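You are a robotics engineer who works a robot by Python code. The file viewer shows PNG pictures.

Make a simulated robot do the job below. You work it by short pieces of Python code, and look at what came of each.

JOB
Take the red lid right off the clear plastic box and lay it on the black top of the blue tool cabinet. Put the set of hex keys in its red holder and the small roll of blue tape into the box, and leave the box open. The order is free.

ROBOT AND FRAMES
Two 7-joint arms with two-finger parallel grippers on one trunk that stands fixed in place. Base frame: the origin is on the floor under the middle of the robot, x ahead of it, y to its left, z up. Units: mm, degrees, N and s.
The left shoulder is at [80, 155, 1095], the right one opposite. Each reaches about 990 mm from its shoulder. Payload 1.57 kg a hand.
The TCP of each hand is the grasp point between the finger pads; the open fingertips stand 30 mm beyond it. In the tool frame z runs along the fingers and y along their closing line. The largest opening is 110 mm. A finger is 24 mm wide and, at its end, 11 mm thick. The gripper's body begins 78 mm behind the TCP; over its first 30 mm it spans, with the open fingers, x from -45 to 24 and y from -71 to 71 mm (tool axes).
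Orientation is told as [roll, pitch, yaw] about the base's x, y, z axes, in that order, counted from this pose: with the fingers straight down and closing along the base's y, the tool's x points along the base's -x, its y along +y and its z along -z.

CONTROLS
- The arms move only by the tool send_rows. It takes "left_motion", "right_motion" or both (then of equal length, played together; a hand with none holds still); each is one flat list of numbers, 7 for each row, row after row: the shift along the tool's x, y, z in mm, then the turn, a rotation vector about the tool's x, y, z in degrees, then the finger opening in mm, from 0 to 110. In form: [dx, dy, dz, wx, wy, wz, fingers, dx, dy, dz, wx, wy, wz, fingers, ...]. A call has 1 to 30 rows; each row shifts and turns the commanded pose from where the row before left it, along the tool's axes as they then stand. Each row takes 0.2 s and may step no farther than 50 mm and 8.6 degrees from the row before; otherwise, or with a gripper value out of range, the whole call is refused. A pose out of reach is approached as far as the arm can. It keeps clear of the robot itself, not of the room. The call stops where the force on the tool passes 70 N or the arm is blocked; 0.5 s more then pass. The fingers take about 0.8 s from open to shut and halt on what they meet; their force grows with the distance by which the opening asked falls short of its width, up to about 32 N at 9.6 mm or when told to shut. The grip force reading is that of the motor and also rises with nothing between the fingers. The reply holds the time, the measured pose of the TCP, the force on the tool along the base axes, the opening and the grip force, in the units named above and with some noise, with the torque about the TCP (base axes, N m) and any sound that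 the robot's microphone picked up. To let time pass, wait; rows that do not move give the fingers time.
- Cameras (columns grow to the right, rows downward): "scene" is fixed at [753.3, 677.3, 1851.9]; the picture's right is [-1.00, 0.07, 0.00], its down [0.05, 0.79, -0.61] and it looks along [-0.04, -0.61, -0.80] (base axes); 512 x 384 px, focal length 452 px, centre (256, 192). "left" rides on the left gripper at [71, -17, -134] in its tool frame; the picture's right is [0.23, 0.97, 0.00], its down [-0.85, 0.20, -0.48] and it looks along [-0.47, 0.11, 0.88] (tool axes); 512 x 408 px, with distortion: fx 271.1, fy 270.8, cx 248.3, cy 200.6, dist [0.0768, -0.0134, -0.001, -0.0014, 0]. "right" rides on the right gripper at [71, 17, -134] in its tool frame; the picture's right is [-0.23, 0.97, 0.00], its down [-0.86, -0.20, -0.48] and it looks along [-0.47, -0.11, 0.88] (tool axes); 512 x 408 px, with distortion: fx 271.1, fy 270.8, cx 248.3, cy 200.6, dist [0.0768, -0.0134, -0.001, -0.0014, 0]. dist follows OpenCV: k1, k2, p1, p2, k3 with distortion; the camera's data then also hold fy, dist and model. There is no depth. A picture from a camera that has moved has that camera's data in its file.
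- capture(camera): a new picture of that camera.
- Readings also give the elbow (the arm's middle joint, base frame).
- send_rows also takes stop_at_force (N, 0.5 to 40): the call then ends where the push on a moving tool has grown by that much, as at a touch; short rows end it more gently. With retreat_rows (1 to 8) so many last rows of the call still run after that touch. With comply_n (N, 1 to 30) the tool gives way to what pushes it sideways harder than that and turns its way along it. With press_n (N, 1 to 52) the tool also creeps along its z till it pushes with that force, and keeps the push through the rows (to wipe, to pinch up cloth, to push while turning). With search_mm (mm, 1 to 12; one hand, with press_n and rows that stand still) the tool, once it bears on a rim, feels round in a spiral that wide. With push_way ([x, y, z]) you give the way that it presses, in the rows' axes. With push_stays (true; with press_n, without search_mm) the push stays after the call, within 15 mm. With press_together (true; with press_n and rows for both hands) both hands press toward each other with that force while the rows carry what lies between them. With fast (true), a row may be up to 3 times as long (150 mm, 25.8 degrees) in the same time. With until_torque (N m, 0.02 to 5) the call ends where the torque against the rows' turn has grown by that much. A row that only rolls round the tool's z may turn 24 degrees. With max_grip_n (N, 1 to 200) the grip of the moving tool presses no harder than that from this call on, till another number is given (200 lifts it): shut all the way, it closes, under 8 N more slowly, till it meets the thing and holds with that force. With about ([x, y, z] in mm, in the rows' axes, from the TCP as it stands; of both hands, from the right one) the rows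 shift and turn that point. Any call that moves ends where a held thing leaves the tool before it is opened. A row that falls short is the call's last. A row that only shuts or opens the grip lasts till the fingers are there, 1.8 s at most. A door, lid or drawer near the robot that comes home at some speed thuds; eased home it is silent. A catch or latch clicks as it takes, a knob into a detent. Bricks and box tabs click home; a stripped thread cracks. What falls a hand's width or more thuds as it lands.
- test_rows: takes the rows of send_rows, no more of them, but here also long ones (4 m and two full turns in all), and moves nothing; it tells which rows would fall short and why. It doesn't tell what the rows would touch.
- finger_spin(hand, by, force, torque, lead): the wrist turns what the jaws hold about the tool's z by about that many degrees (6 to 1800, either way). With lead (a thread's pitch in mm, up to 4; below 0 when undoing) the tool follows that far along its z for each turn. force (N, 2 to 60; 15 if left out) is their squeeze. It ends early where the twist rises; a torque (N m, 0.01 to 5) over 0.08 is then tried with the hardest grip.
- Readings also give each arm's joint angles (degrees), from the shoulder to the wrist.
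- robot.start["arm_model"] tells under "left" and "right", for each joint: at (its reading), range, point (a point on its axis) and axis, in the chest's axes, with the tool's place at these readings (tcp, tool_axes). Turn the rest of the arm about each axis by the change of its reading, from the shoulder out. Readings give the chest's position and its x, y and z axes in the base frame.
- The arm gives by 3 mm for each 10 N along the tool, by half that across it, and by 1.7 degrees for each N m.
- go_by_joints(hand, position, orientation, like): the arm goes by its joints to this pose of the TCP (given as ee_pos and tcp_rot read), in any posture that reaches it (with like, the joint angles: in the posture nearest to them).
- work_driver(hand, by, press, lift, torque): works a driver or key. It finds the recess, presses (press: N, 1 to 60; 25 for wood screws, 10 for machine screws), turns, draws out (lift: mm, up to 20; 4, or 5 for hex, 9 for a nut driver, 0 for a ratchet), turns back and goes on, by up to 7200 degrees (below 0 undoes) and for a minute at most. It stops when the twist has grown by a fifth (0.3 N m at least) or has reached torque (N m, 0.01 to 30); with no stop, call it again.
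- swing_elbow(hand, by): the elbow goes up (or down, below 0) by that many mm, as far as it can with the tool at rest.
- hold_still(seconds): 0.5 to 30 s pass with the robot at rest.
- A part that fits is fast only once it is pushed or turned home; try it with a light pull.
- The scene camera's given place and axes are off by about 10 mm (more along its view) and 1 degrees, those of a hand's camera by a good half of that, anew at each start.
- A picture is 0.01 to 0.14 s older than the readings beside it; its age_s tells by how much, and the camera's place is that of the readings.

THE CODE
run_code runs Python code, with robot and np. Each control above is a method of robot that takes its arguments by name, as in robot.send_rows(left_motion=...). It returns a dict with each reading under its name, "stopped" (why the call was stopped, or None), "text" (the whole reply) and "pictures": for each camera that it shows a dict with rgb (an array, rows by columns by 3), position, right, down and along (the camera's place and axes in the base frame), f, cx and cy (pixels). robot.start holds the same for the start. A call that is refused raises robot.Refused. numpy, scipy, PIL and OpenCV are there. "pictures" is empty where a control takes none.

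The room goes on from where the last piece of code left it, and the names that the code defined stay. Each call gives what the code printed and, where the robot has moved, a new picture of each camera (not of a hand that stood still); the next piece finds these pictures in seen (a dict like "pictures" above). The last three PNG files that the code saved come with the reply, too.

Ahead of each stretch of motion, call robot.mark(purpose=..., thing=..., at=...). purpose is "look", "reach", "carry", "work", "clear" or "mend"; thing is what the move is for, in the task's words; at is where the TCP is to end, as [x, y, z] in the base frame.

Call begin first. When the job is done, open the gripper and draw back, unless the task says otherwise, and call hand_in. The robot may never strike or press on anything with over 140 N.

Request:
begin()

```text
The code runs in /workdir/runs/start0.
time_s: 0.0
left_ee_pos: [472.9, 202.8, 1262.2]
left_tcp_rot: [0.0, 0.1, 0.0]
left_wrist_force: [0.3, -0.4, 0.3]
left_torque: [-0.02, 0.0, 0.0]
left_width: 110.0
left_grip_force: 0.1
left_joint angles: [-4.8, 0.1, -2.1, 92.8, -9.2, 87.6, 3.1]
left_elbow: [117.2, 215.0, 1482.8]
right_ee_pos: [476.0, -190.2, 1251.1]
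right_tcp_rot: [0.1, 0.0, 0.1]
right_wrist_force: [-0.7, -1.3, -0.3]
right_torque: [0.02, 0.02, -0.04]
right_width: 109.8
right_grip_force: 0.1
right_joint angles: [-6.6, 0.8, -2.5, 94.0, -9.1, 85.9, 4.9]
right_elbow: [124.5, -213.0, 1483.8]
chest position: [82.5, -0.1, 1094.8]
chest axes: [[1.0, 0.0, -0.0024], [0.0, 1.0, 0.0], [0.0024, 0.0, 1.0]]
at 0 s; pictures: scene, right, left
```

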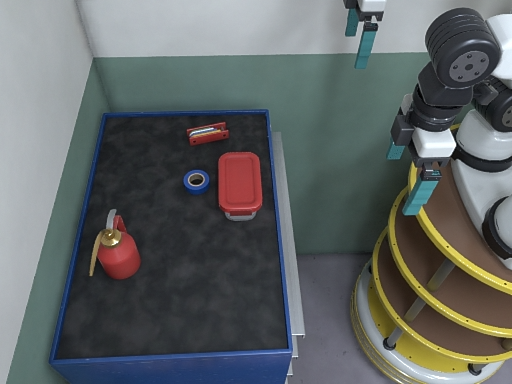

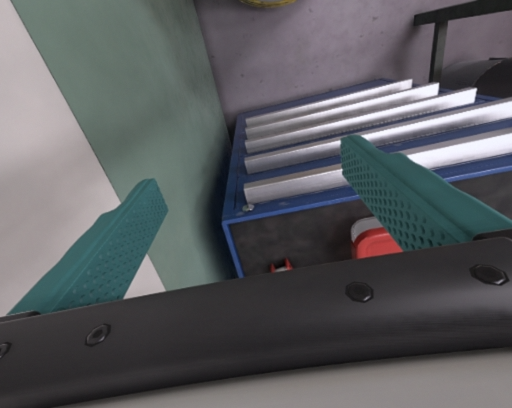

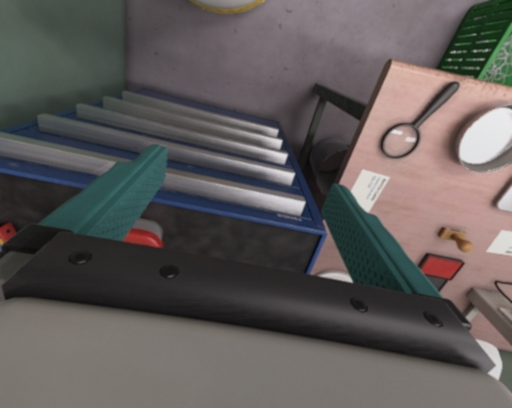

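```python
import numpy as np, cv2
from PIL import Image
S=robot.start
print(S.keys())
for k,v in S['pictures'].items():
    print(k,{a:b for a,b in v.items() if a!='rgb'})
print(S['arm_model'])
def crop(p,x0,y0,x1,y1,s,name):
    im=Image.fromarray(p['rgb'][y0:y1,x0:x1]).resize(((x1-x0)*s,(y1-y0)*s),Image.BICUBIC); im.save(name)
crop(S['pictures']['scene'],165,105,285,235,8,'a.png')
crop(S['pictures']['scene'],30,90,330,384,3,'b.png')
```

```text
dict_keys(['stopped', 'text', 'time_s', 'left_ee_pos', 'left_tcp_rot', 'left_wrist_force', 'left_torque', 'left_width', 'left_grip_force', 'left_joint angles', 'left_elbow', 'right_ee_pos', 'right_tcp_rot', 'right_wrist_force', 'right_torque', 'right_width', 'right_grip_force', 'right_joint angles', 'right_elbow', 'chest position', 'chest axes', 'pictures', 'arm_model'])
scene {'position': array([ 753.3,  677.3, 1851.9]), 'right': array([-0.9978,  0.0662,  0.    ]), 'down': array([ 0.0527,  0.7933, -0.6065]), 'along': array([-0.0402, -0.6052, -0.7951]), 'f': 451.5, 'cx': 256.0, 'cy': 192.0, 'age_s': 0.074}
right {'position': array([ 404.4, -174.5, 1384.7]), 'right': array([ 0.2272,  0.9738, -0.    ]), 'down': array([ 0.8562, -0.1997,  0.4763]), 'along': array([ 0.464 , -0.1083, -0.8793]), 'f': 271.1, 'cx': 248.3, 'cy': 200.6, 'fy': 270.8, 'dist': array([ 0.0768, -0.0134, -0.001 , -0.0014,  0.    ]), 'model': 'radial', 'age_s': 0.027}
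left {'position': array([ 400.5,  185.3, 1395.4]), 'right': array([-0.2283,  0.9736,  0.0023]), 'down': array([0.8554, 0.1994, 0.4779]), 'along': array([ 0.4649,  0.1111, -0.8784]), 'f': 271.1, 'cx': 248.3, 'cy': 200.6, 'fy': 270.8, 'dist': array([ 0.0768, -0.0134, -0.001 , -0.0014,  0.    ]), 'model': 'radial', 'age_s': 0.026}
{'left': {'at': [-4.8, 0.07, -2.07, 92.77, -9.17, 87.56, 3.15], 'range': [[-129.0, 129.0], [-84.0, 118.0], [-147.0, 147.0], [2.0, 147.0], [-164.0, 164.0], [-115.0, 115.0], [-172.0, 172.0]], 'point': [[-2.3, 131.1, -147.8], [-2.6, 155.0, 0.3], [-2.7, 173.7, 116.5], [35.4, 215.6, 387.8], [148.3, 215.5, 421.5], [384.3, 202.5, 412.3], [384.5, 202.5, 342.3]], 'axis': [[-0.0024, 0.1593, 0.9872], [0.0841, 0.9838, -0.1585], [0.0011, -0.1592, -0.9872], [0.048, 0.9861, -0.1589], [-0.9977, 0.0549, 0.0389], [0.0549, 0.9985, 0.0003], [-0.0037, -0.0001, 1.0]], 'slides': [False, False, False, False, False, False, False], 'tcp': [385.2, 202.5, 169.3], 'tool_axes': [[-1.0, 0.0, -0.0037], [0.0, 1.0, 0.0001], [0.0037, 0.0001, -1.0]]}, 'right': {'at': [-6.62, 0.76, -2.46, 93.97, -9.09, 85.86, 4.88], 'range': [[-129.0, 129.0], [-84.0, 118.0], [-147.0, 147.0], [2.0, 147.0], [-164.0, 164.0], [-115.0, 115.0], [-172.0, 172.0]], 'point': [[-2.3, -131.1, -147.8], [-2.6, -155.0, 0.3], [-1.3, -173.6, 116.5], [40.1, -214.1, 387.6], [153.8, -210.5, 418.0], [388.9, -190.6, 402.0], [389.2, -190.5, 332.0]], 'axis': [[0.0024, 0.1593, -0.9872], [-0.1156, 0.9806, 0.158], [0.0109, -0.1578, 0.9874], [-0.0729, 0.9847, 0.1582], [0.9941, 0.0845, -0.0676], [-0.0846, 0.9964, 0.0006], [0.0046, 0.001, -1.0]], 'slides': [False, False, False, False, False, False, False], 'tcp': [390.0, -190.3, 159.0], 'tool_axes': [[-1.0, 0.0005, -0.0046], [0.0005, 1.0, 0.001], [0.0046, 0.001, -1.0]]}}
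at 0 s; pictures: a.png, b.png
```

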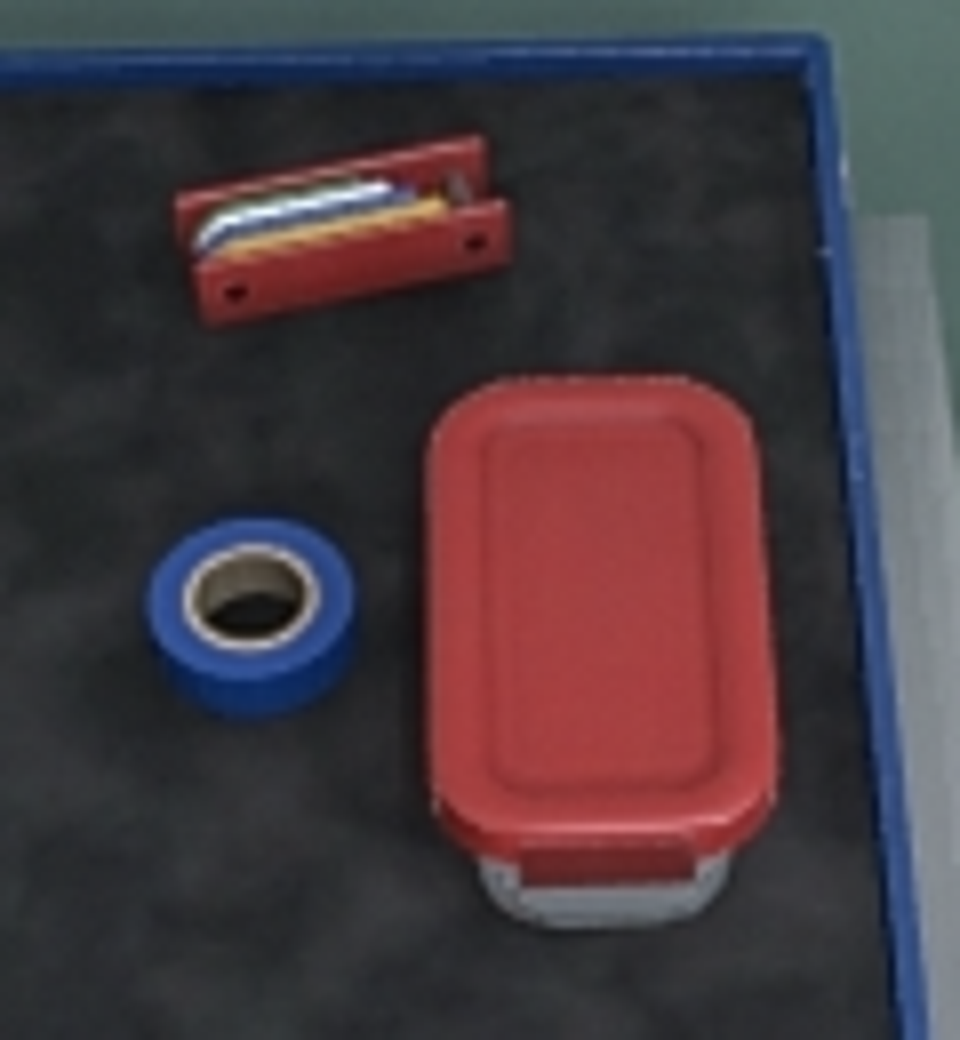

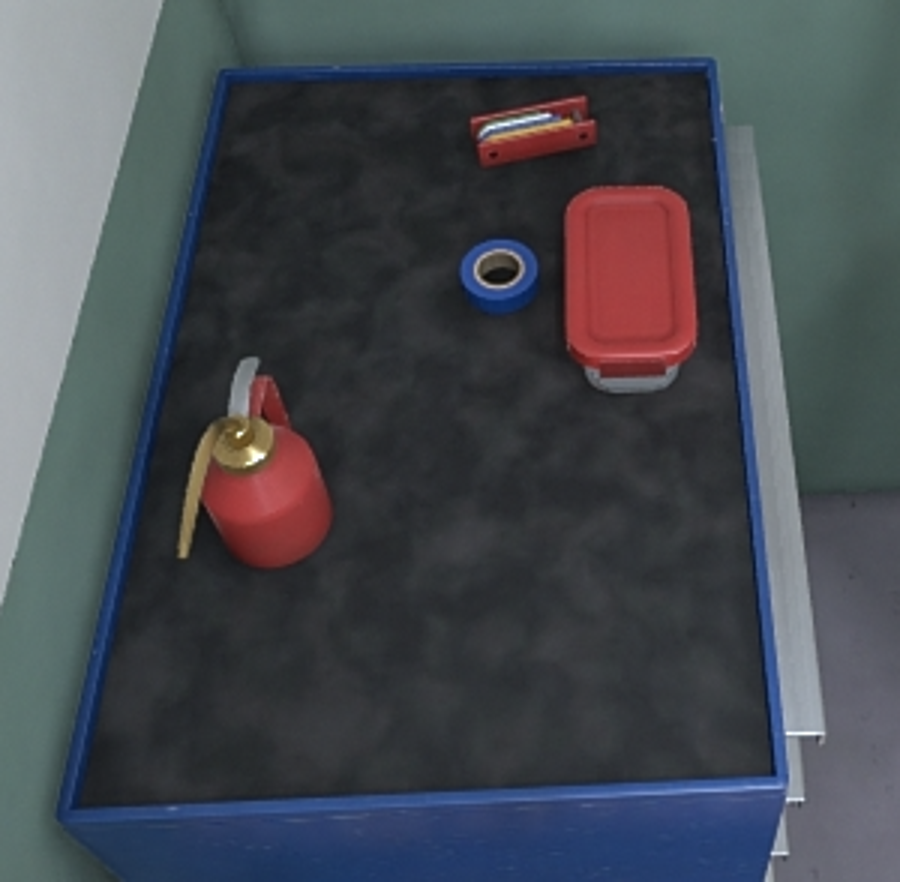

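```python
from scipy.spatial.transform import Rotation as Rot
def ray(p,u,v):
    if 'dist' in p:
        K=np.array([[p['f'],0,p['cx']],[0,p['fy'],p['cy']],[0,0,1]])
        x,y=cv2.undistortPoints(np.array([[[u,v]]],float),K,np.array(p['dist']))[0,0]
    else:
        x,y=(u-p['cx'])/p['f'],(v-p['cy'])/p['f']
    d=p['along']+x*p['right']+y*p['down']
    return np.array(p['position'],float),d/np.linalg.norm(d)
def onz(p,u,v,z):
    o,d=ray(p,u,v); return o+d*(z-o[2])/d[2]
def proj(p,P):
    P=np.atleast_2d(P)-p['position']
    c=np.stack([P@p['right'],P@p['down'],P@p['along']],1)
    if 'dist' in p:
        K=np.array([[p['f'],0,p['cx']],[0,p['fy'],p['cy']],[0,0,1]])
        return cv2.projectPoints(c,np.zeros(3),np.zeros(3),K,np.array(p['dist']))[0][:,0]
    return np.stack([p['cx']+p['f']*c[:,0]/c[:,2],p['cy']+p['f']*c[:,1]/c[:,2]],1)
def tri(obs):
    A=np.zeros((3,3));b=np.zeros(3);R=[]
    for p,u,v in obs:
        o,d=ray(p,u,v);M=np.eye(3)-np.outer(d,d);A+=M;b+=M@o;R.append((o,M))
    X=np.linalg.solve(A,b)
    return X.round(1),[round(float(np.linalg.norm(M@(X-o))),1) for o,M in R]
P0=S['pictures']
sc,rc,lc=P0['scene'],P0['right'],P0['left']
print(tri([(sc,268,111),(rc,223.5,221)]))
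print(tri([(sc,291,350),(lc,326,233.5)]))
crop(rc,200,180,440,290,5,'a.png')
crop(lc,0,170,340,290,4,'b.png')
for i in range(4):
    pass
ims=[robot.capture(camera='scene')['pictures']['scene']['rgb'].astype(float) for i in range(8)]
avg=dict(sc); avg['rgb']=np.mean(ims,0).astype(np.uint8)
crop(avg,205,140,275,230,12,'c.png')
```

```text
(array([ 654.8, -279.5,  970.3]), [1.0, 1.0])
(array([664.1, 397.3, 970.2]), [3.3, 3.3])
at 0 s; pictures: a.png, b.png, c.png
```

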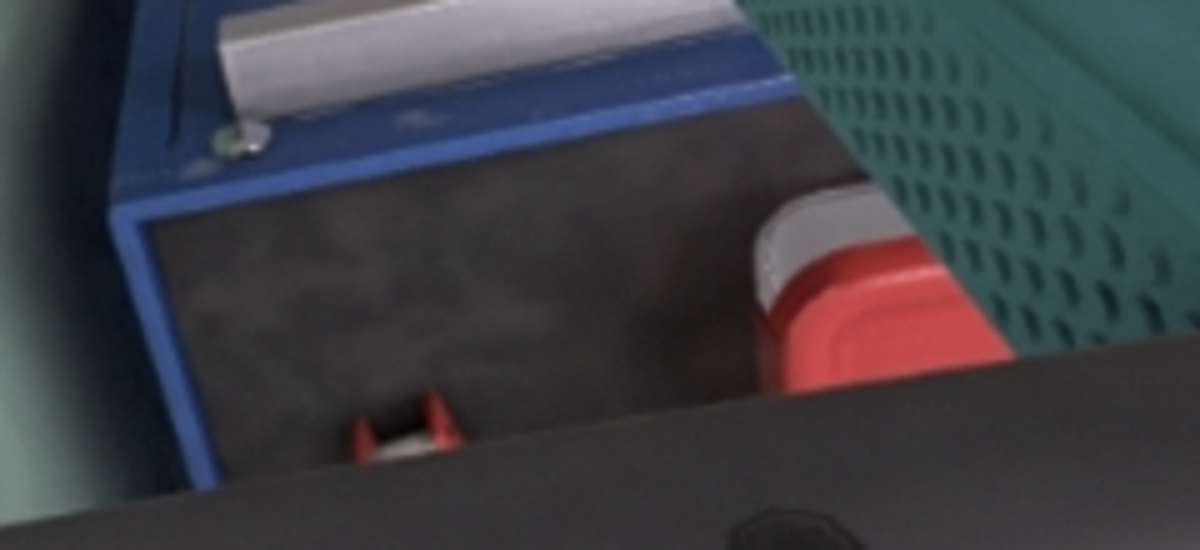

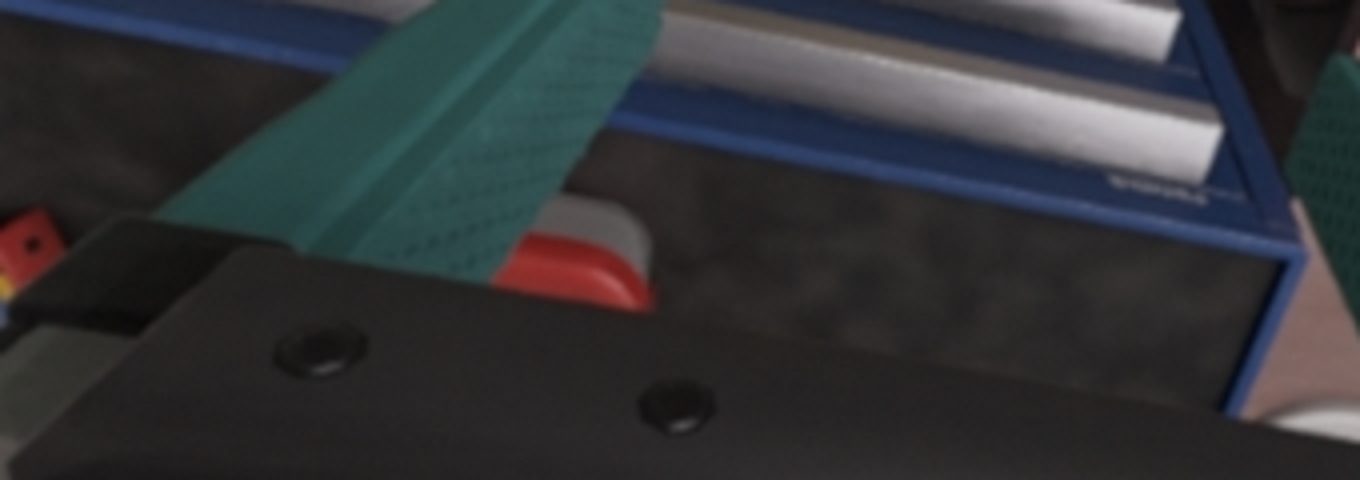

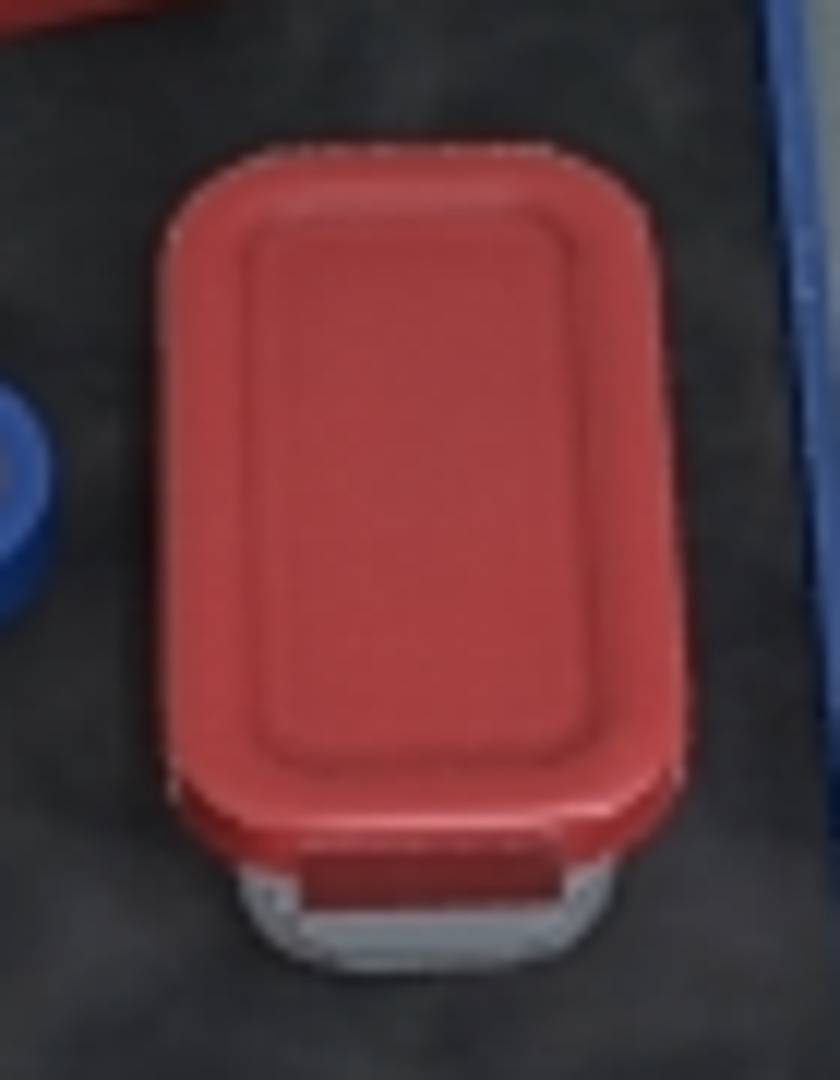

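```python
def sc12(x,y): return (205+(x+.5)/12-.5,140+(y+.5)/12-.5)
def sc8(x,y): return (165+(x+.5)/8-.5,105+(y+.5)/8-.5)
for z in (1010,1020,1030):
    print(z)
    for n,q in dict(far=(420,143),near=(430,830),l=(160,500),r=(680,500),l2=(163,740),r2=(690,720),l1=(160,280),r1=(660,270),tabl=(300,843),tabr=(565,835),tabbl=(302,910),tabbr=(562,903)).items():
        print('  ',n,onz(sc,*sc12(*q),z).round(1))
print('boxbottom',onz(sc,*sc12(430,972),962))
for n,q in dict(tape=(251,597),tl=(147,600),tr=(357,595)).items(): print(n,onz(sc,*sc8(*q),980).round(1))
for n,q in dict(a=(175,195),b=(487,135),c=(192,265),d=(510,200)).items(): print(n,onz(sc,*sc8(*q),985).round(1))
for n,q in dict(c=(207,327),d=(512,262)).items(): print(n,onz(sc,*sc8(*q),962).round(1))
for q in [(105,114),(268,111),(291,350),(51,362)]: print(onz(sc,*q,970).round())
print('can',onz(sc,121,262,965),onz(sc,110,237,1080))
def rc5(x,y): return (200+(x+.5)/5-.5,180+(y+.5)/5-.5)
print(tri([(sc,*sc8(487,135)),(rc,*rc5(358,418))]),tri([(sc,*sc8(510,200)),(rc,*rc5(440,395))]))
print(tri([(sc,*sc12(625,195)),(rc,*rc5(805,305))]))
def lc4(x,y): return (0+(x+.5)/4-.5,170+(y+.5)/4-.5)
print(tri([(sc,*sc12(645,780)),(lc,*lc4(610,280))]))
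```

```text
1010
   far [ 743.6  -94.4 1010. ]
   near [ 749.5   81.9 1010. ]
   l [ 799.5   -1.9 1010. ]
   r [ 696.2    5.  1010. ]
   l2 [ 799.8   57.4 1010. ]
   r2 [ 698.2   59.3 1010. ]
   l1 [ 798.6  -59.9 1010. ]
   r1 [ 695.8  -55.8 1010. ]
   tabl [ 774.2   83.3 1010. ]
   tabr [ 723.9   84.8 1010. ]
   tabbl [ 774.3   98.7 1010. ]
   tabbr [ 725.4  100.4 1010. ]
1020
   far [ 743.7  -85.2 1020. ]
   near [ 749.5   89.  1020. ]
   l [ 798.9    6.2 1020. ]
   r [ 696.8   12.9 1020. ]
   l2 [ 799.2   64.7 1020. ]
   r2 [ 698.9   66.7 1020. ]
   l1 [ 798.   -51.1 1020. ]
   r1 [ 696.5  -47.1 1020. ]
   tabl [ 774.    90.4 1020. ]
   tabr [ 724.3   91.8 1020. ]
   tabbl [ 774.1  105.6 1020. ]
   tabbr [ 725.8  107.2 1020. ]
1030
   far [ 743.8  -76.  1030. ]
   near [ 749.6   96.1 1030. ]
   l [ 798.4   14.2 1030. ]
   r [ 697.5   20.9 1030. ]
   l2 [ 798.7   72.1 1030. ]
   r2 [ 699.5   74.  1030. ]
   l1 [ 797.5  -42.4 1030. ]
   r1 [ 697.2  -38.4 1030. ]
   tabl [ 773.7   97.4 1030. ]
   tabr [ 724.6   98.9 1030. ]
   tabbl [ 773.8  112.5 1030. ]
   tabbr [ 726.1  114.1 1030. ]
boxbottom [750.80380024  82.20144149 962.        ]
tape [855.3 -36.1 980. ]
tl [887.5 -37.1 980. ]
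tr [822.5 -34.8 980. ]
a [ 882.9 -208.9  985. ]
b [ 777.  -230.9  985. ]
c [ 876.3 -175.6  985. ]
d [ 770. -199.  985.]
c [ 873.9 -169.   962. ]
d [ 770.6 -192.5  962. ]
[1117. -299.  970.]
[ 655. -281.  970.]
[667. 395. 970.]
[1126.  387.  970.]
can [1018.94781727  176.5578511   965.        ] [1012.87795139  183.2935838  1080.        ]
(array([ 770.2, -218.6,  984.7]), [10.9, 10.9]) (array([ 763.3, -185.4,  987.2]), [10.4, 10.4])
(array([ 703.1,  -59.8, 1029.5]), [0.4, 0.4])
(array([ 707.2,   89.8, 1026.8]), [4.3, 4.3])
at 0 s; pictures: none, as the robot has not moved
```

```python
print('wall floor',onz(sc,310,253,0),onz(sc,360,253,0), onz(rc,228,135,0),onz(rc,205,45,0))
R0=np.diag([-1.,1,-1])
def Rm(rpy): return Rot.from_euler('xyz',rpy,degrees=True).as_matrix()@R0
def rpy(R): return Rot.from_matrix(R@R0).as_euler('xyz',degrees=True)
def Rax(ax,deg): 
    ax=np.array(ax,float); return Rot.from_rotvec(ax/np.linalg.norm(ax)*np.radians(deg)).as_matrix()
last=S
def meas(h): return np.array(last[h+'_ee_pos'],float),Rm(last[h+'_tcp_rot'])
cmd={h:(*meas(h),110.) for h in('left','right')}
from scipy.interpolate import PchipInterpolator
def path(start,wps,n=None,vmax=38,wmax=7.0,ease=True):
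    # start,wps: (p,R,g). smooth path through waypoints -> dense samples & timing
    pts=[start]+list(wps)
    Rs=Rot.from_matrix([w[1] for w in pts])
    seg=[max(np.linalg.norm(pts[i+1][0]-pts[i][0])/vmax,np.degrees((Rs[i+1]*Rs[i].inv()).magnitude())/wmax,0.3) for i in range(len(wps))]
    t=np.r_[0,np.cumsum(seg)]
    P=np.array([w[0] for w in pts],float); G=np.array([w[2] for w in pts],float)
    RV=(Rs*Rs[0].inv()).as_rotvec()
    f=PchipInterpolator(t,np.c_[P,RV,G])
    if n is None: n=int(np.ceil(t[-1]*(1.25 if ease else 1)))+(1 if ease else 0)
    s=np.arange(1,n+1)/n
    if ease:
        a=0.2; v=1/(1-a)
        s=np.where(s<a,v*s*s/(2*a),np.where(s>1-a,1-v*(1-s)**2/(2*a),v*(s-a/2)))
    Y=f(s*t[-1])
    return [(y[:3],Rot.from_rotvec(y[3:6]).as_matrix()@pts[0][1],float(np.clip(y[6],0,110))) for y in Y]
def torows(start,poses):
    p,R,_=start; out=[]
    for q,Q,g in poses:
        out+=list(R.T@(q-p))+list(Rot.from_matrix(R.T@Q).as_rotvec(degrees=True))+[g]
        p,R=q,Q
    return [round(float(x),3) for x in out]
def show(r):
    print('t',r['time_s'],'stopped',r['stopped'])
    for h in('left','right'):
        print(h,r[h+'_ee_pos'],r[h+'_tcp_rot'],'F',r[h+'_wrist_force'],'T',r[h+'_torque'],'w',r[h+'_width'],r[h+'_grip_force'],'el',r[h+'_elbow'],'q',r[h+'_joint angles'])
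    for l in r['text'].split('\n'):
        if not l.startswith(('left_','right_','time_s','chest')): print('  |',l)
def send(poses,**kw):
    global last
    a={h+'_motion':torows(cmd[h],ps) for h,ps in poses.items()}
    r=robot.send_rows(**a,**kw); last=r
    for h,ps in poses.items():
        cmd[h]=ps[-1] if not r['stopped'] else (*meas(h),ps[-1][2])
    show(r); return r
def plan(W,n=None,**k):
    if n is None: n=max(len(path(cmd[h],w,**k)) for h,w in W.items())
    return {h:path(cmd[h],w,n=n,**k) for h,w in W.items()}
def test(poses):
    r=robot.test_rows(**{h+'_motion':torows(cmd[h],ps) for h,ps in poses.items()}); print(r['text'])
RL=Rax([1,0,0],-45)@Rm([0,0,-90]); RR=Rax([1,0,0],45)@Rm([0,0,90])
print(RL.round(2),RR.round(2))
pl=plan({'left':[(np.array([749,155,1075.]),RL,80)],'right':[(np.array([744,-130,1075.]),RR,80)]})
print(len(pl['left'])); test(pl)
```

```text
wall floor [ 431.46431057 -357.56864368    0.        ] [ 198.14363094 -342.08875894    0.        ] [ 739.9567973  -359.26311476    0.        ] [ 343.36116675 -352.94890401    0.        ]
[[-0.    1.    0.  ]
 [ 0.71  0.   -0.71]
 [-0.71 -0.   -0.71]] [[-0.   -1.    0.  ]
 [-0.71  0.    0.71]
 [-0.71  0.   -0.71]]
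19
every row is in reach
at 0 s; pictures: scene
```

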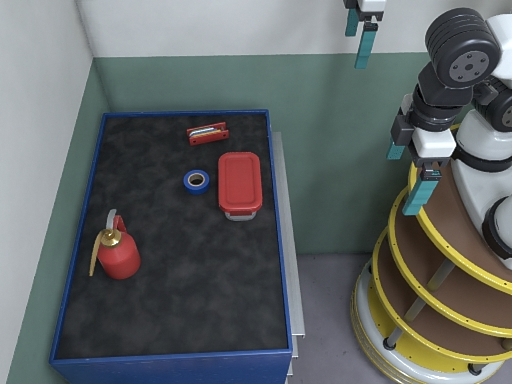

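```python
RL=Rax([1,0,0],-30)@Rm([0,0,-90]); RR=Rax([1,0,0],30)@Rm([0,0,90])
pL=np.array([749,148,1050.]); pR=np.array([744,-130,1050.])
pl=plan({'left':[(pL,RL,80)],'right':[(pR,RR,80)]})
n=len(pl['left']); print(n); test(pl)
robot.mark(purpose='reach',thing='tabs of the red lid',at=pR.tolist())
k=int(n*0.6)
r=send({h:v[:k] for h,v in pl.items()})
mid=r['pictures']
if r['right_elbow'][1]>-265 and not r['stopped']:
    r=send({h:v[k:] for h,v in pl.items()})
```

```text
18
every row is in reach
t 3.8 stopped None
left [625.8, 169.2, 1141.8] [-6.5, -17.2, -49.4] F [-0.9, 0.1, 0.7] T [-0.01, 0.03, 0.01] w 93.1 0.1 el [252.8, 228.1, 1442.3] q [5.7, 20.5, 1.7, 86.4, 8.6, 67.6, -58.0]
right [628.0, -156.0, 1137.0] [6.3, -17.4, 49.3] F [0.5, 0.2, -0.3] T [-0.01, 0.0, -0.02] w 93.0 0.1 el [256.7, -225.6, 1438.5] q [4.7, 20.9, 2.1, 86.9, 8.4, 66.3, -56.7]
  | left joints allow a turn about the tool's z of: [120.0, -270.0]
  | right joints allow a turn about the tool's z of: [270.0, -170.0]
t 5.9 stopped None
left [745.0, 149.4, 1051.7] [0.1, -29.8, -89.8] F [-0.7, 0.4, -0.3] T [0.0, 0.0, -0.01] w 80.0 0.0 el [395.3, 256.3, 1310.8] q [13.3, 48.7, 12.9, 55.6, 11.2, 77.9, -97.0]
right [744.6, -131.0, 1051.8] [-0.1, -29.9, 89.7] F [-0.2, 0.6, -0.2] T [-0.02, -0.02, -0.01] w 80.5 0.1 el [393.7, -250.3, 1317.3] q [12.3, 48.3, 13.5, 57.0, 11.0, 76.6, -95.7]
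  | left joints allow a turn about the tool's z of: [90.0, -290.0]
  | right joints allow a turn about the tool's z of: [290.0, -90.0]
at 6 s; pictures: scene, right, left
```

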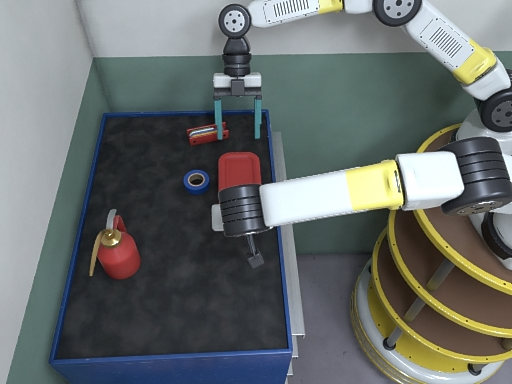

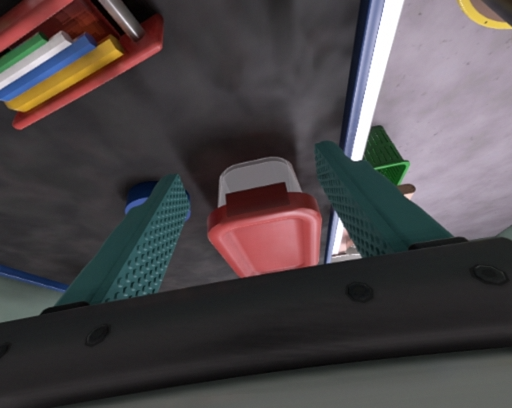

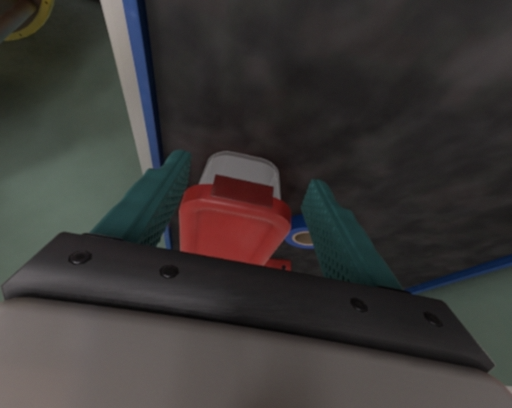

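```python
def avgcap(c,n=6):
    rs=[robot.capture(camera=c) for i in range(n)]
    ps=[r['pictures'][c] for r in rs]
    a=dict(ps[-1]); a['rgb']=np.mean([p['rgb'].astype(float) for p in ps],0).astype(np.uint8)
    for k in('position','right','down','along'): a[k]=np.mean([p[k] for p in ps],0)
    return a,rs[-1]
R1,_=avgcap('right'); L1,r=avgcap('left'); print(r['text'])
def cropg(p,x0,y0,x1,y1,s,name,g=1.0,pts=None):
    a=(255*(p['rgb'][y0:y1,x0:x1]/255.)**g).astype(np.uint8)
    im=np.array(Image.fromarray(a).resize(((x1-x0)*s,(y1-y0)*s),Image.BICUBIC))
    for x in range((x0+9)//10*10,x1,10):
        X=int((x-x0+.5)*s); cv2.line(im,(X,0),(X,8),(255,255,0),1); cv2.putText(im,str(x),(X-12,20),0,0.4,(255,255,0),1)
    for y in range((y0+9)//10*10,y1,10):
        Y=int((y-y0+.5)*s); cv2.line(im,(0,Y),(8,Y),(255,255,0),1); cv2.putText(im,str(y),(10,Y+4),0,0.4,(255,255,0),1)
    if pts is not None:
        for u,v in proj(p,pts): cv2.circle(im,(int((u-x0+.5)*s),int((v-y0+.5)*s)),2,(0,255,0),-1)
    Image.fromarray(im).save(name)
cropg(R1,195,145,335,285,8,'a.png',0.8)
cropg(L1,170,140,310,280,8,'b.png',0.6)
Image.fromarray(np.vstack([mid['left']['rgb'],mid['right']['rgb']])).resize((768,1224)).save('c.png')
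```

```text
taken
Traceback (most recent call last):
  File "code6", line 21, in <module>
    Image.fromarray(np.vstack([mid['left']['rgb'],mid['right']['rgb']])).resize((768,1224)).save('c.png')
                               ~~~^^^^^^^^
KeyError: 'left'
at 6 s; pictures: a.png, b.png
```

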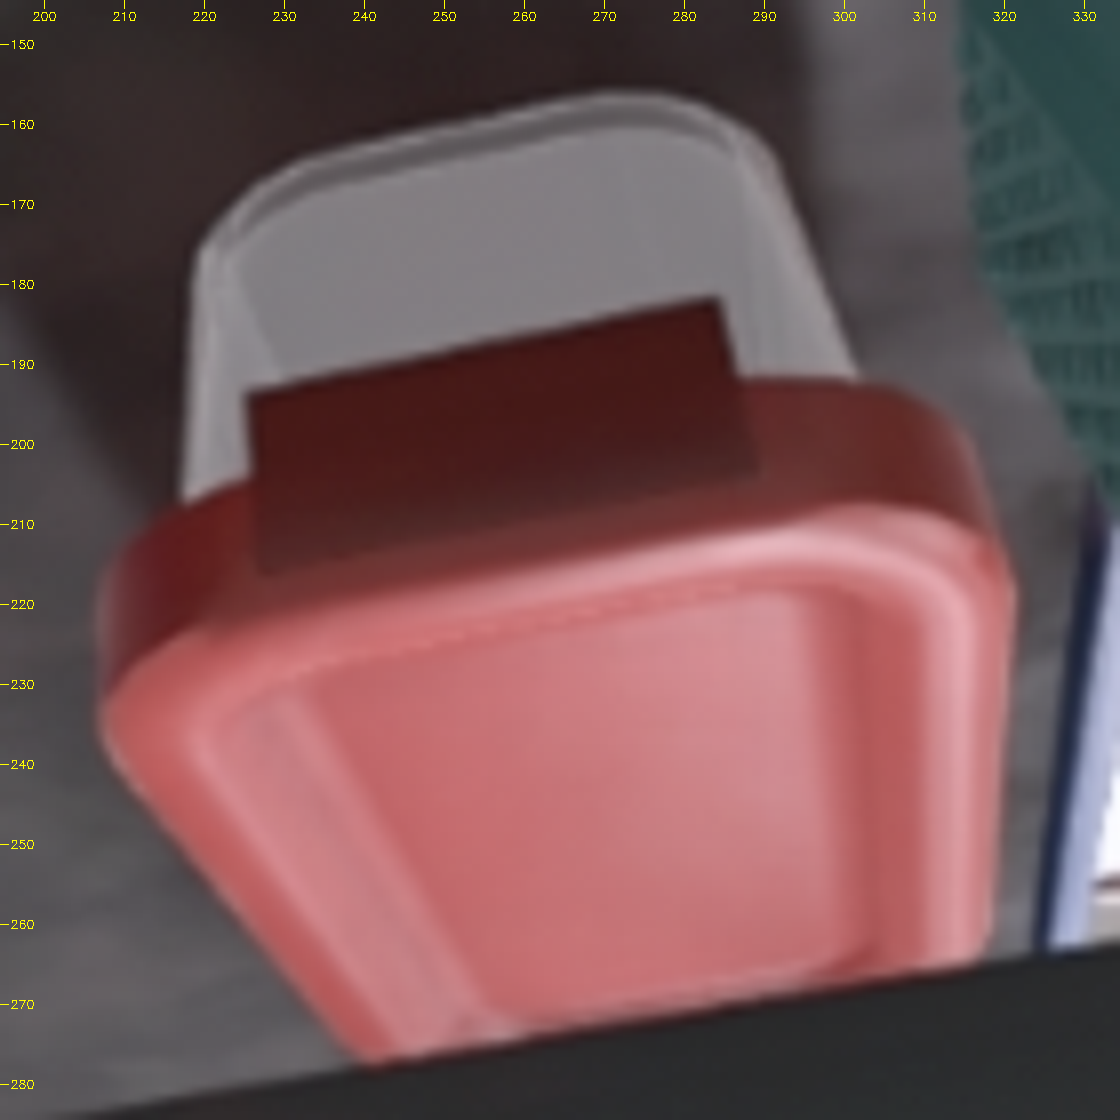

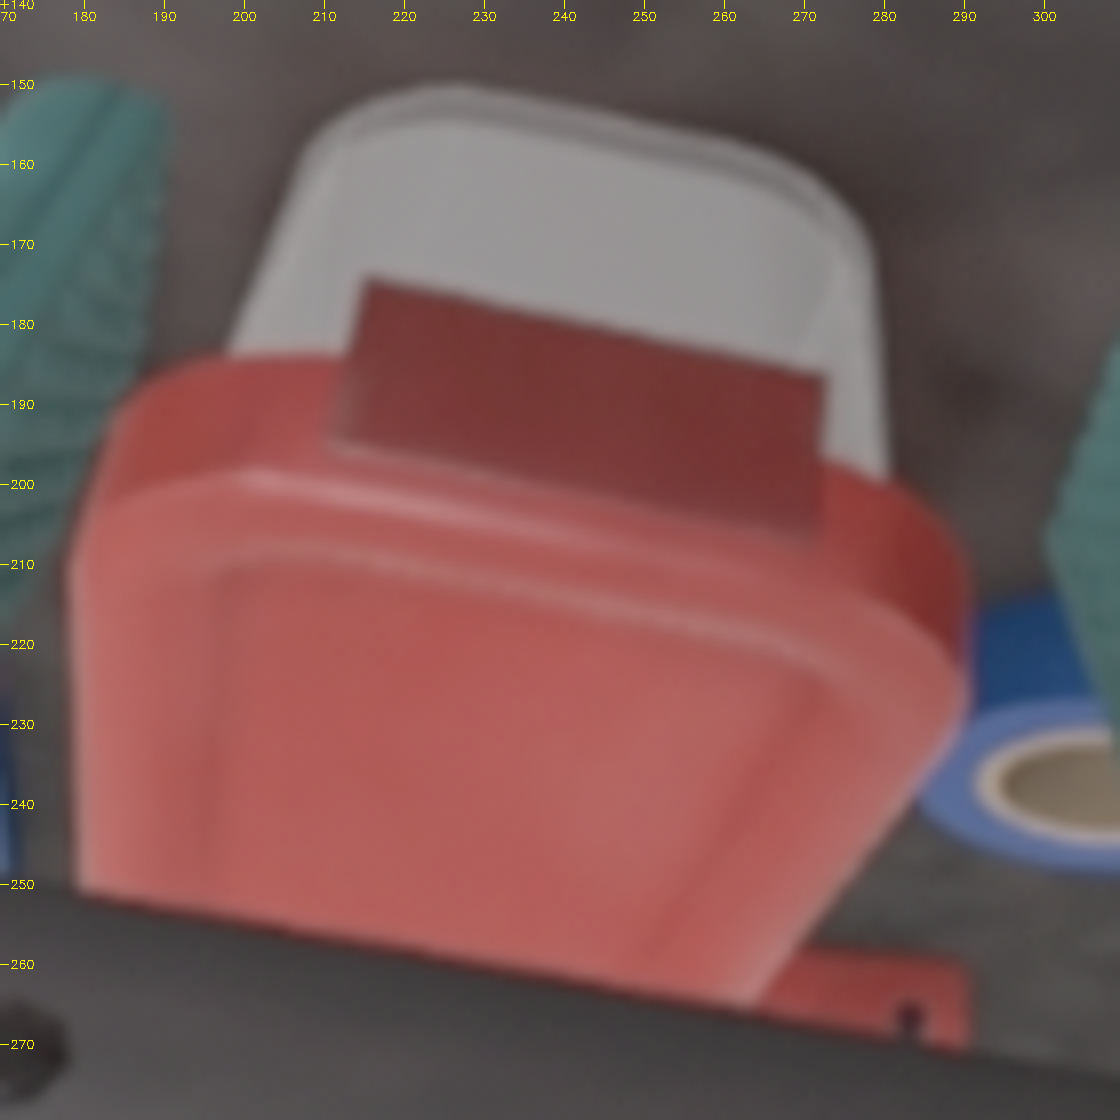

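```python
S1,_=avgcap('scene',8)
S0=avg
st1=dict(last)
cropg(S1,175,60,285,200,9,'a.png',0.8)
cropg(R1,0,0,200,240,5,'b.png',0.8)
cropg(S0,175,110,285,230,9,'c.png',0.8)
```

```text
at 6 s; pictures: a.png, b.png, c.png
```

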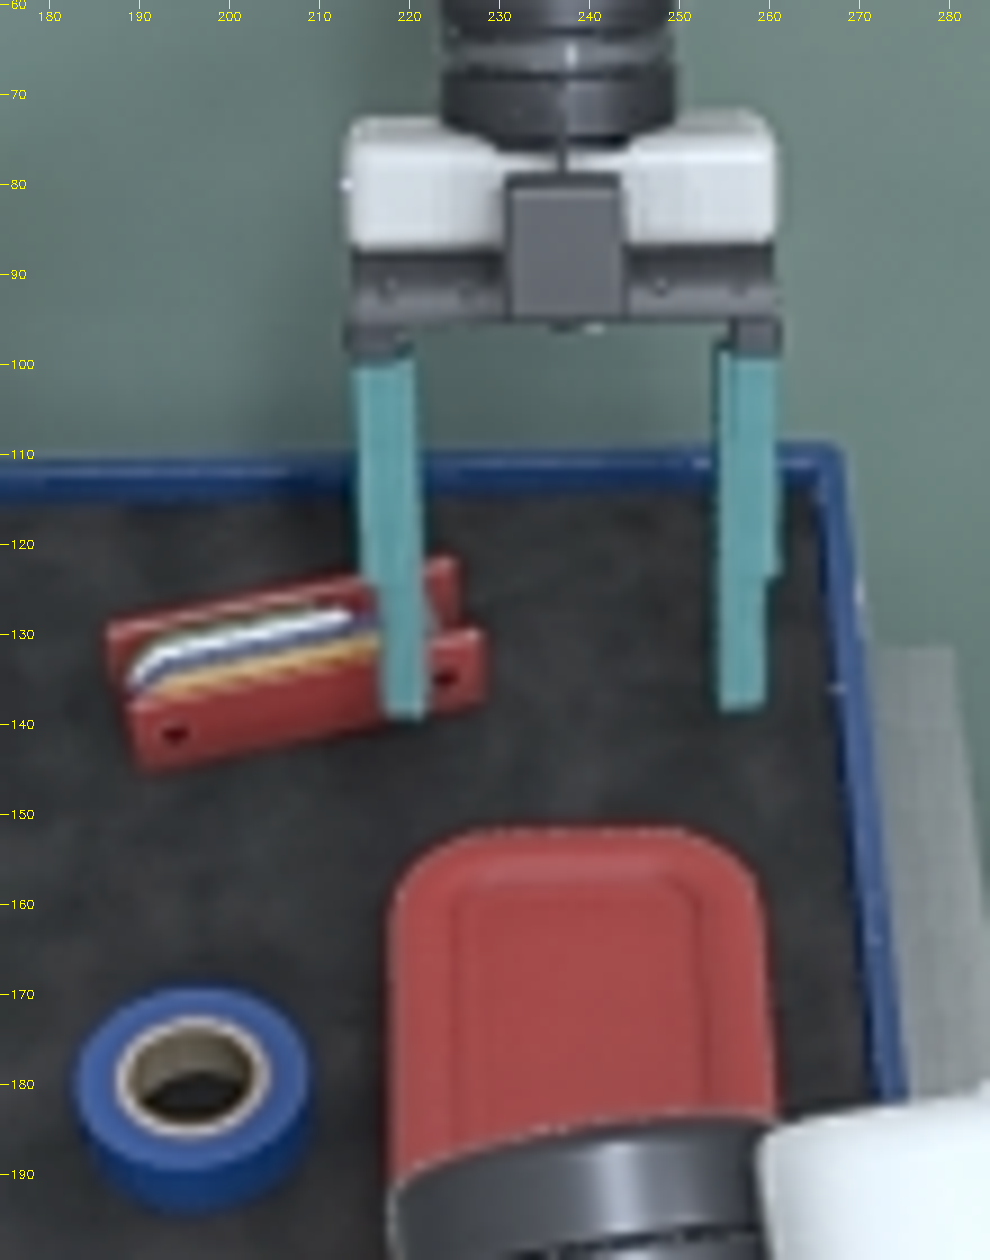

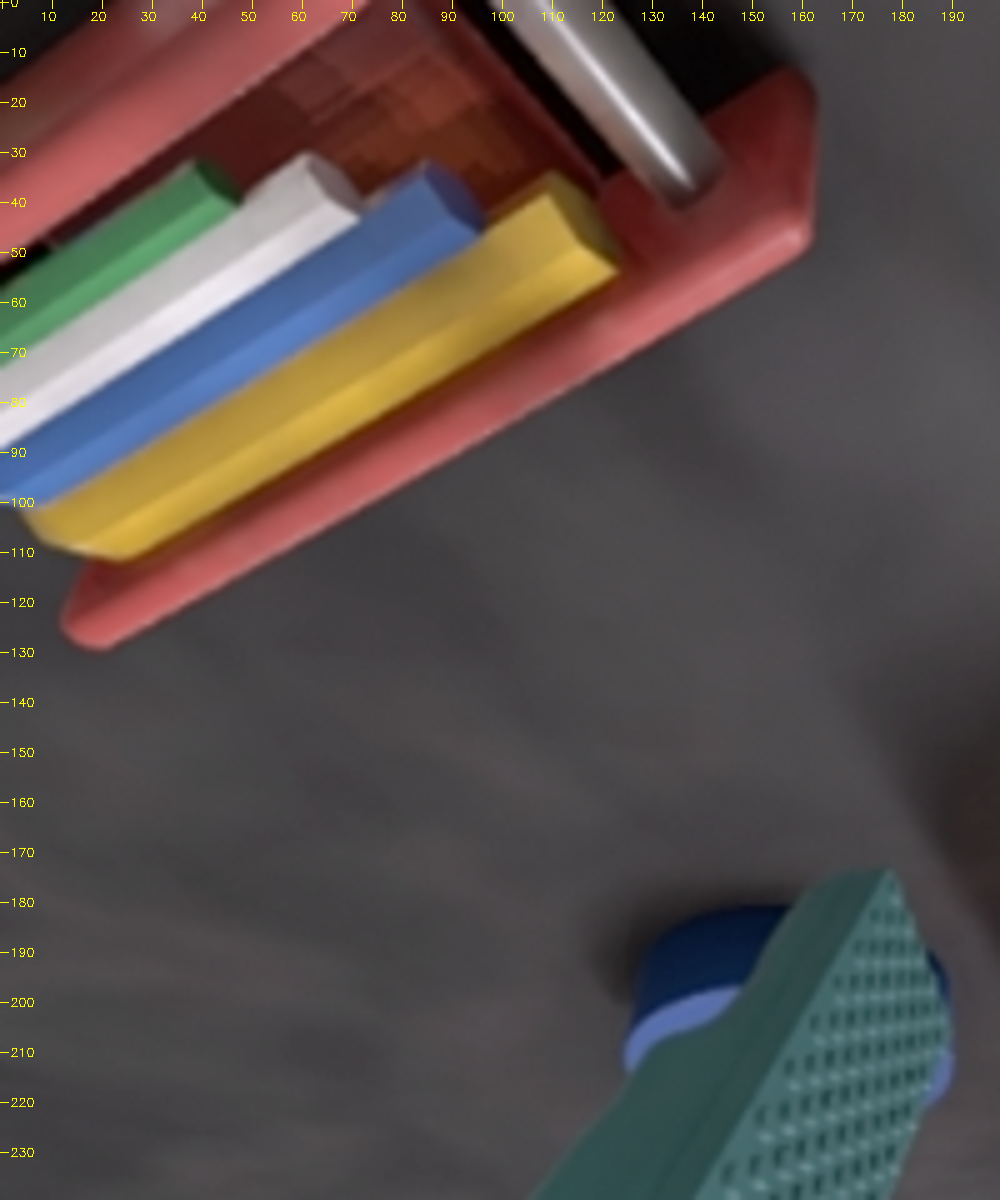

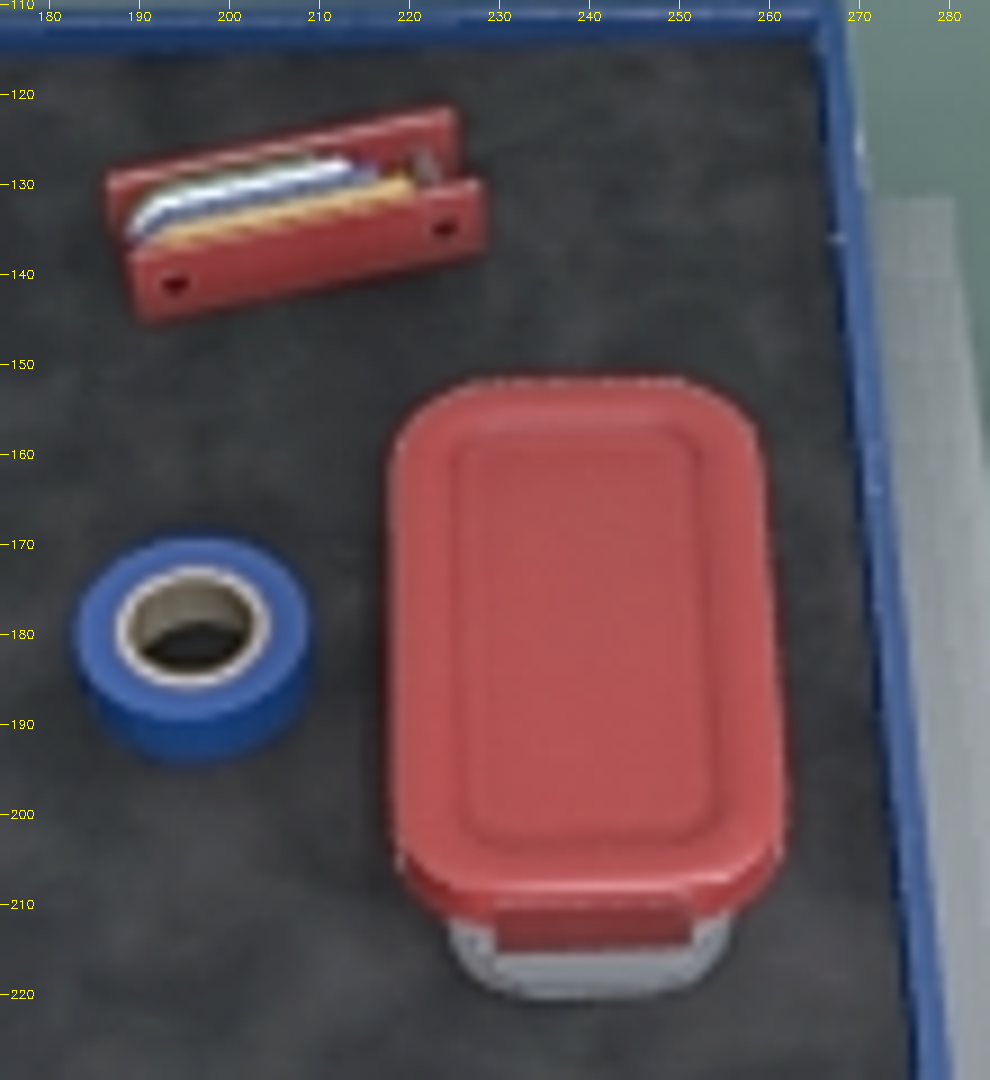

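```python
def tips(st,h):
    p=np.array(st[h+'_ee_pos']);R=Rm(st[h+'_tcp_rot']);w=st[h+'_width']/2
    return np.array([p+R@np.array([x,s*(w+t),z]) for s in(-1,1) for x in(12,-12) for t in (0,11) for z in (30,)])
cropg(R1,140,120,360,240,5,'a.png',0.7,tips(st1,'right'))
cropg(L1,140,130,360,250,5,'b.png',0.6,tips(st1,'left'))
cropg(S1,205,110,275,150,12,'c.png',0.8,tips(st1,'right'))
print(proj(R1,tips(st1,'right')).round(1)); print(proj(L1,tips(st1,'left')).round(1)); print(proj(S1,tips(st1,'right')).round(1))
```

```text
[[183.3 176.5]
 [167.2 180. ]
 [195.  207.4]
 [179.9 210.5]
 [306.  149.6]
 [323.9 145.6]
 [310.4 183.7]
 [327.2 180.2]]
[[187.7 147.2]
 [169.5 143. ]
 [183.3 181.8]
 [166.3 178.2]
 [310.9 174.6]
 [327.1 178.1]
 [299.2 205.8]
 [314.4 209. ]]
[[222.6 140.2]
 [218.3 140.4]
 [222.5 142.9]
 [218.1 143.1]
 [254.3 138.9]
 [258.6 138.7]
 [254.7 141.5]
 [259.1 141.4]]
at 6 s; pictures: a.png, b.png, c.png
```

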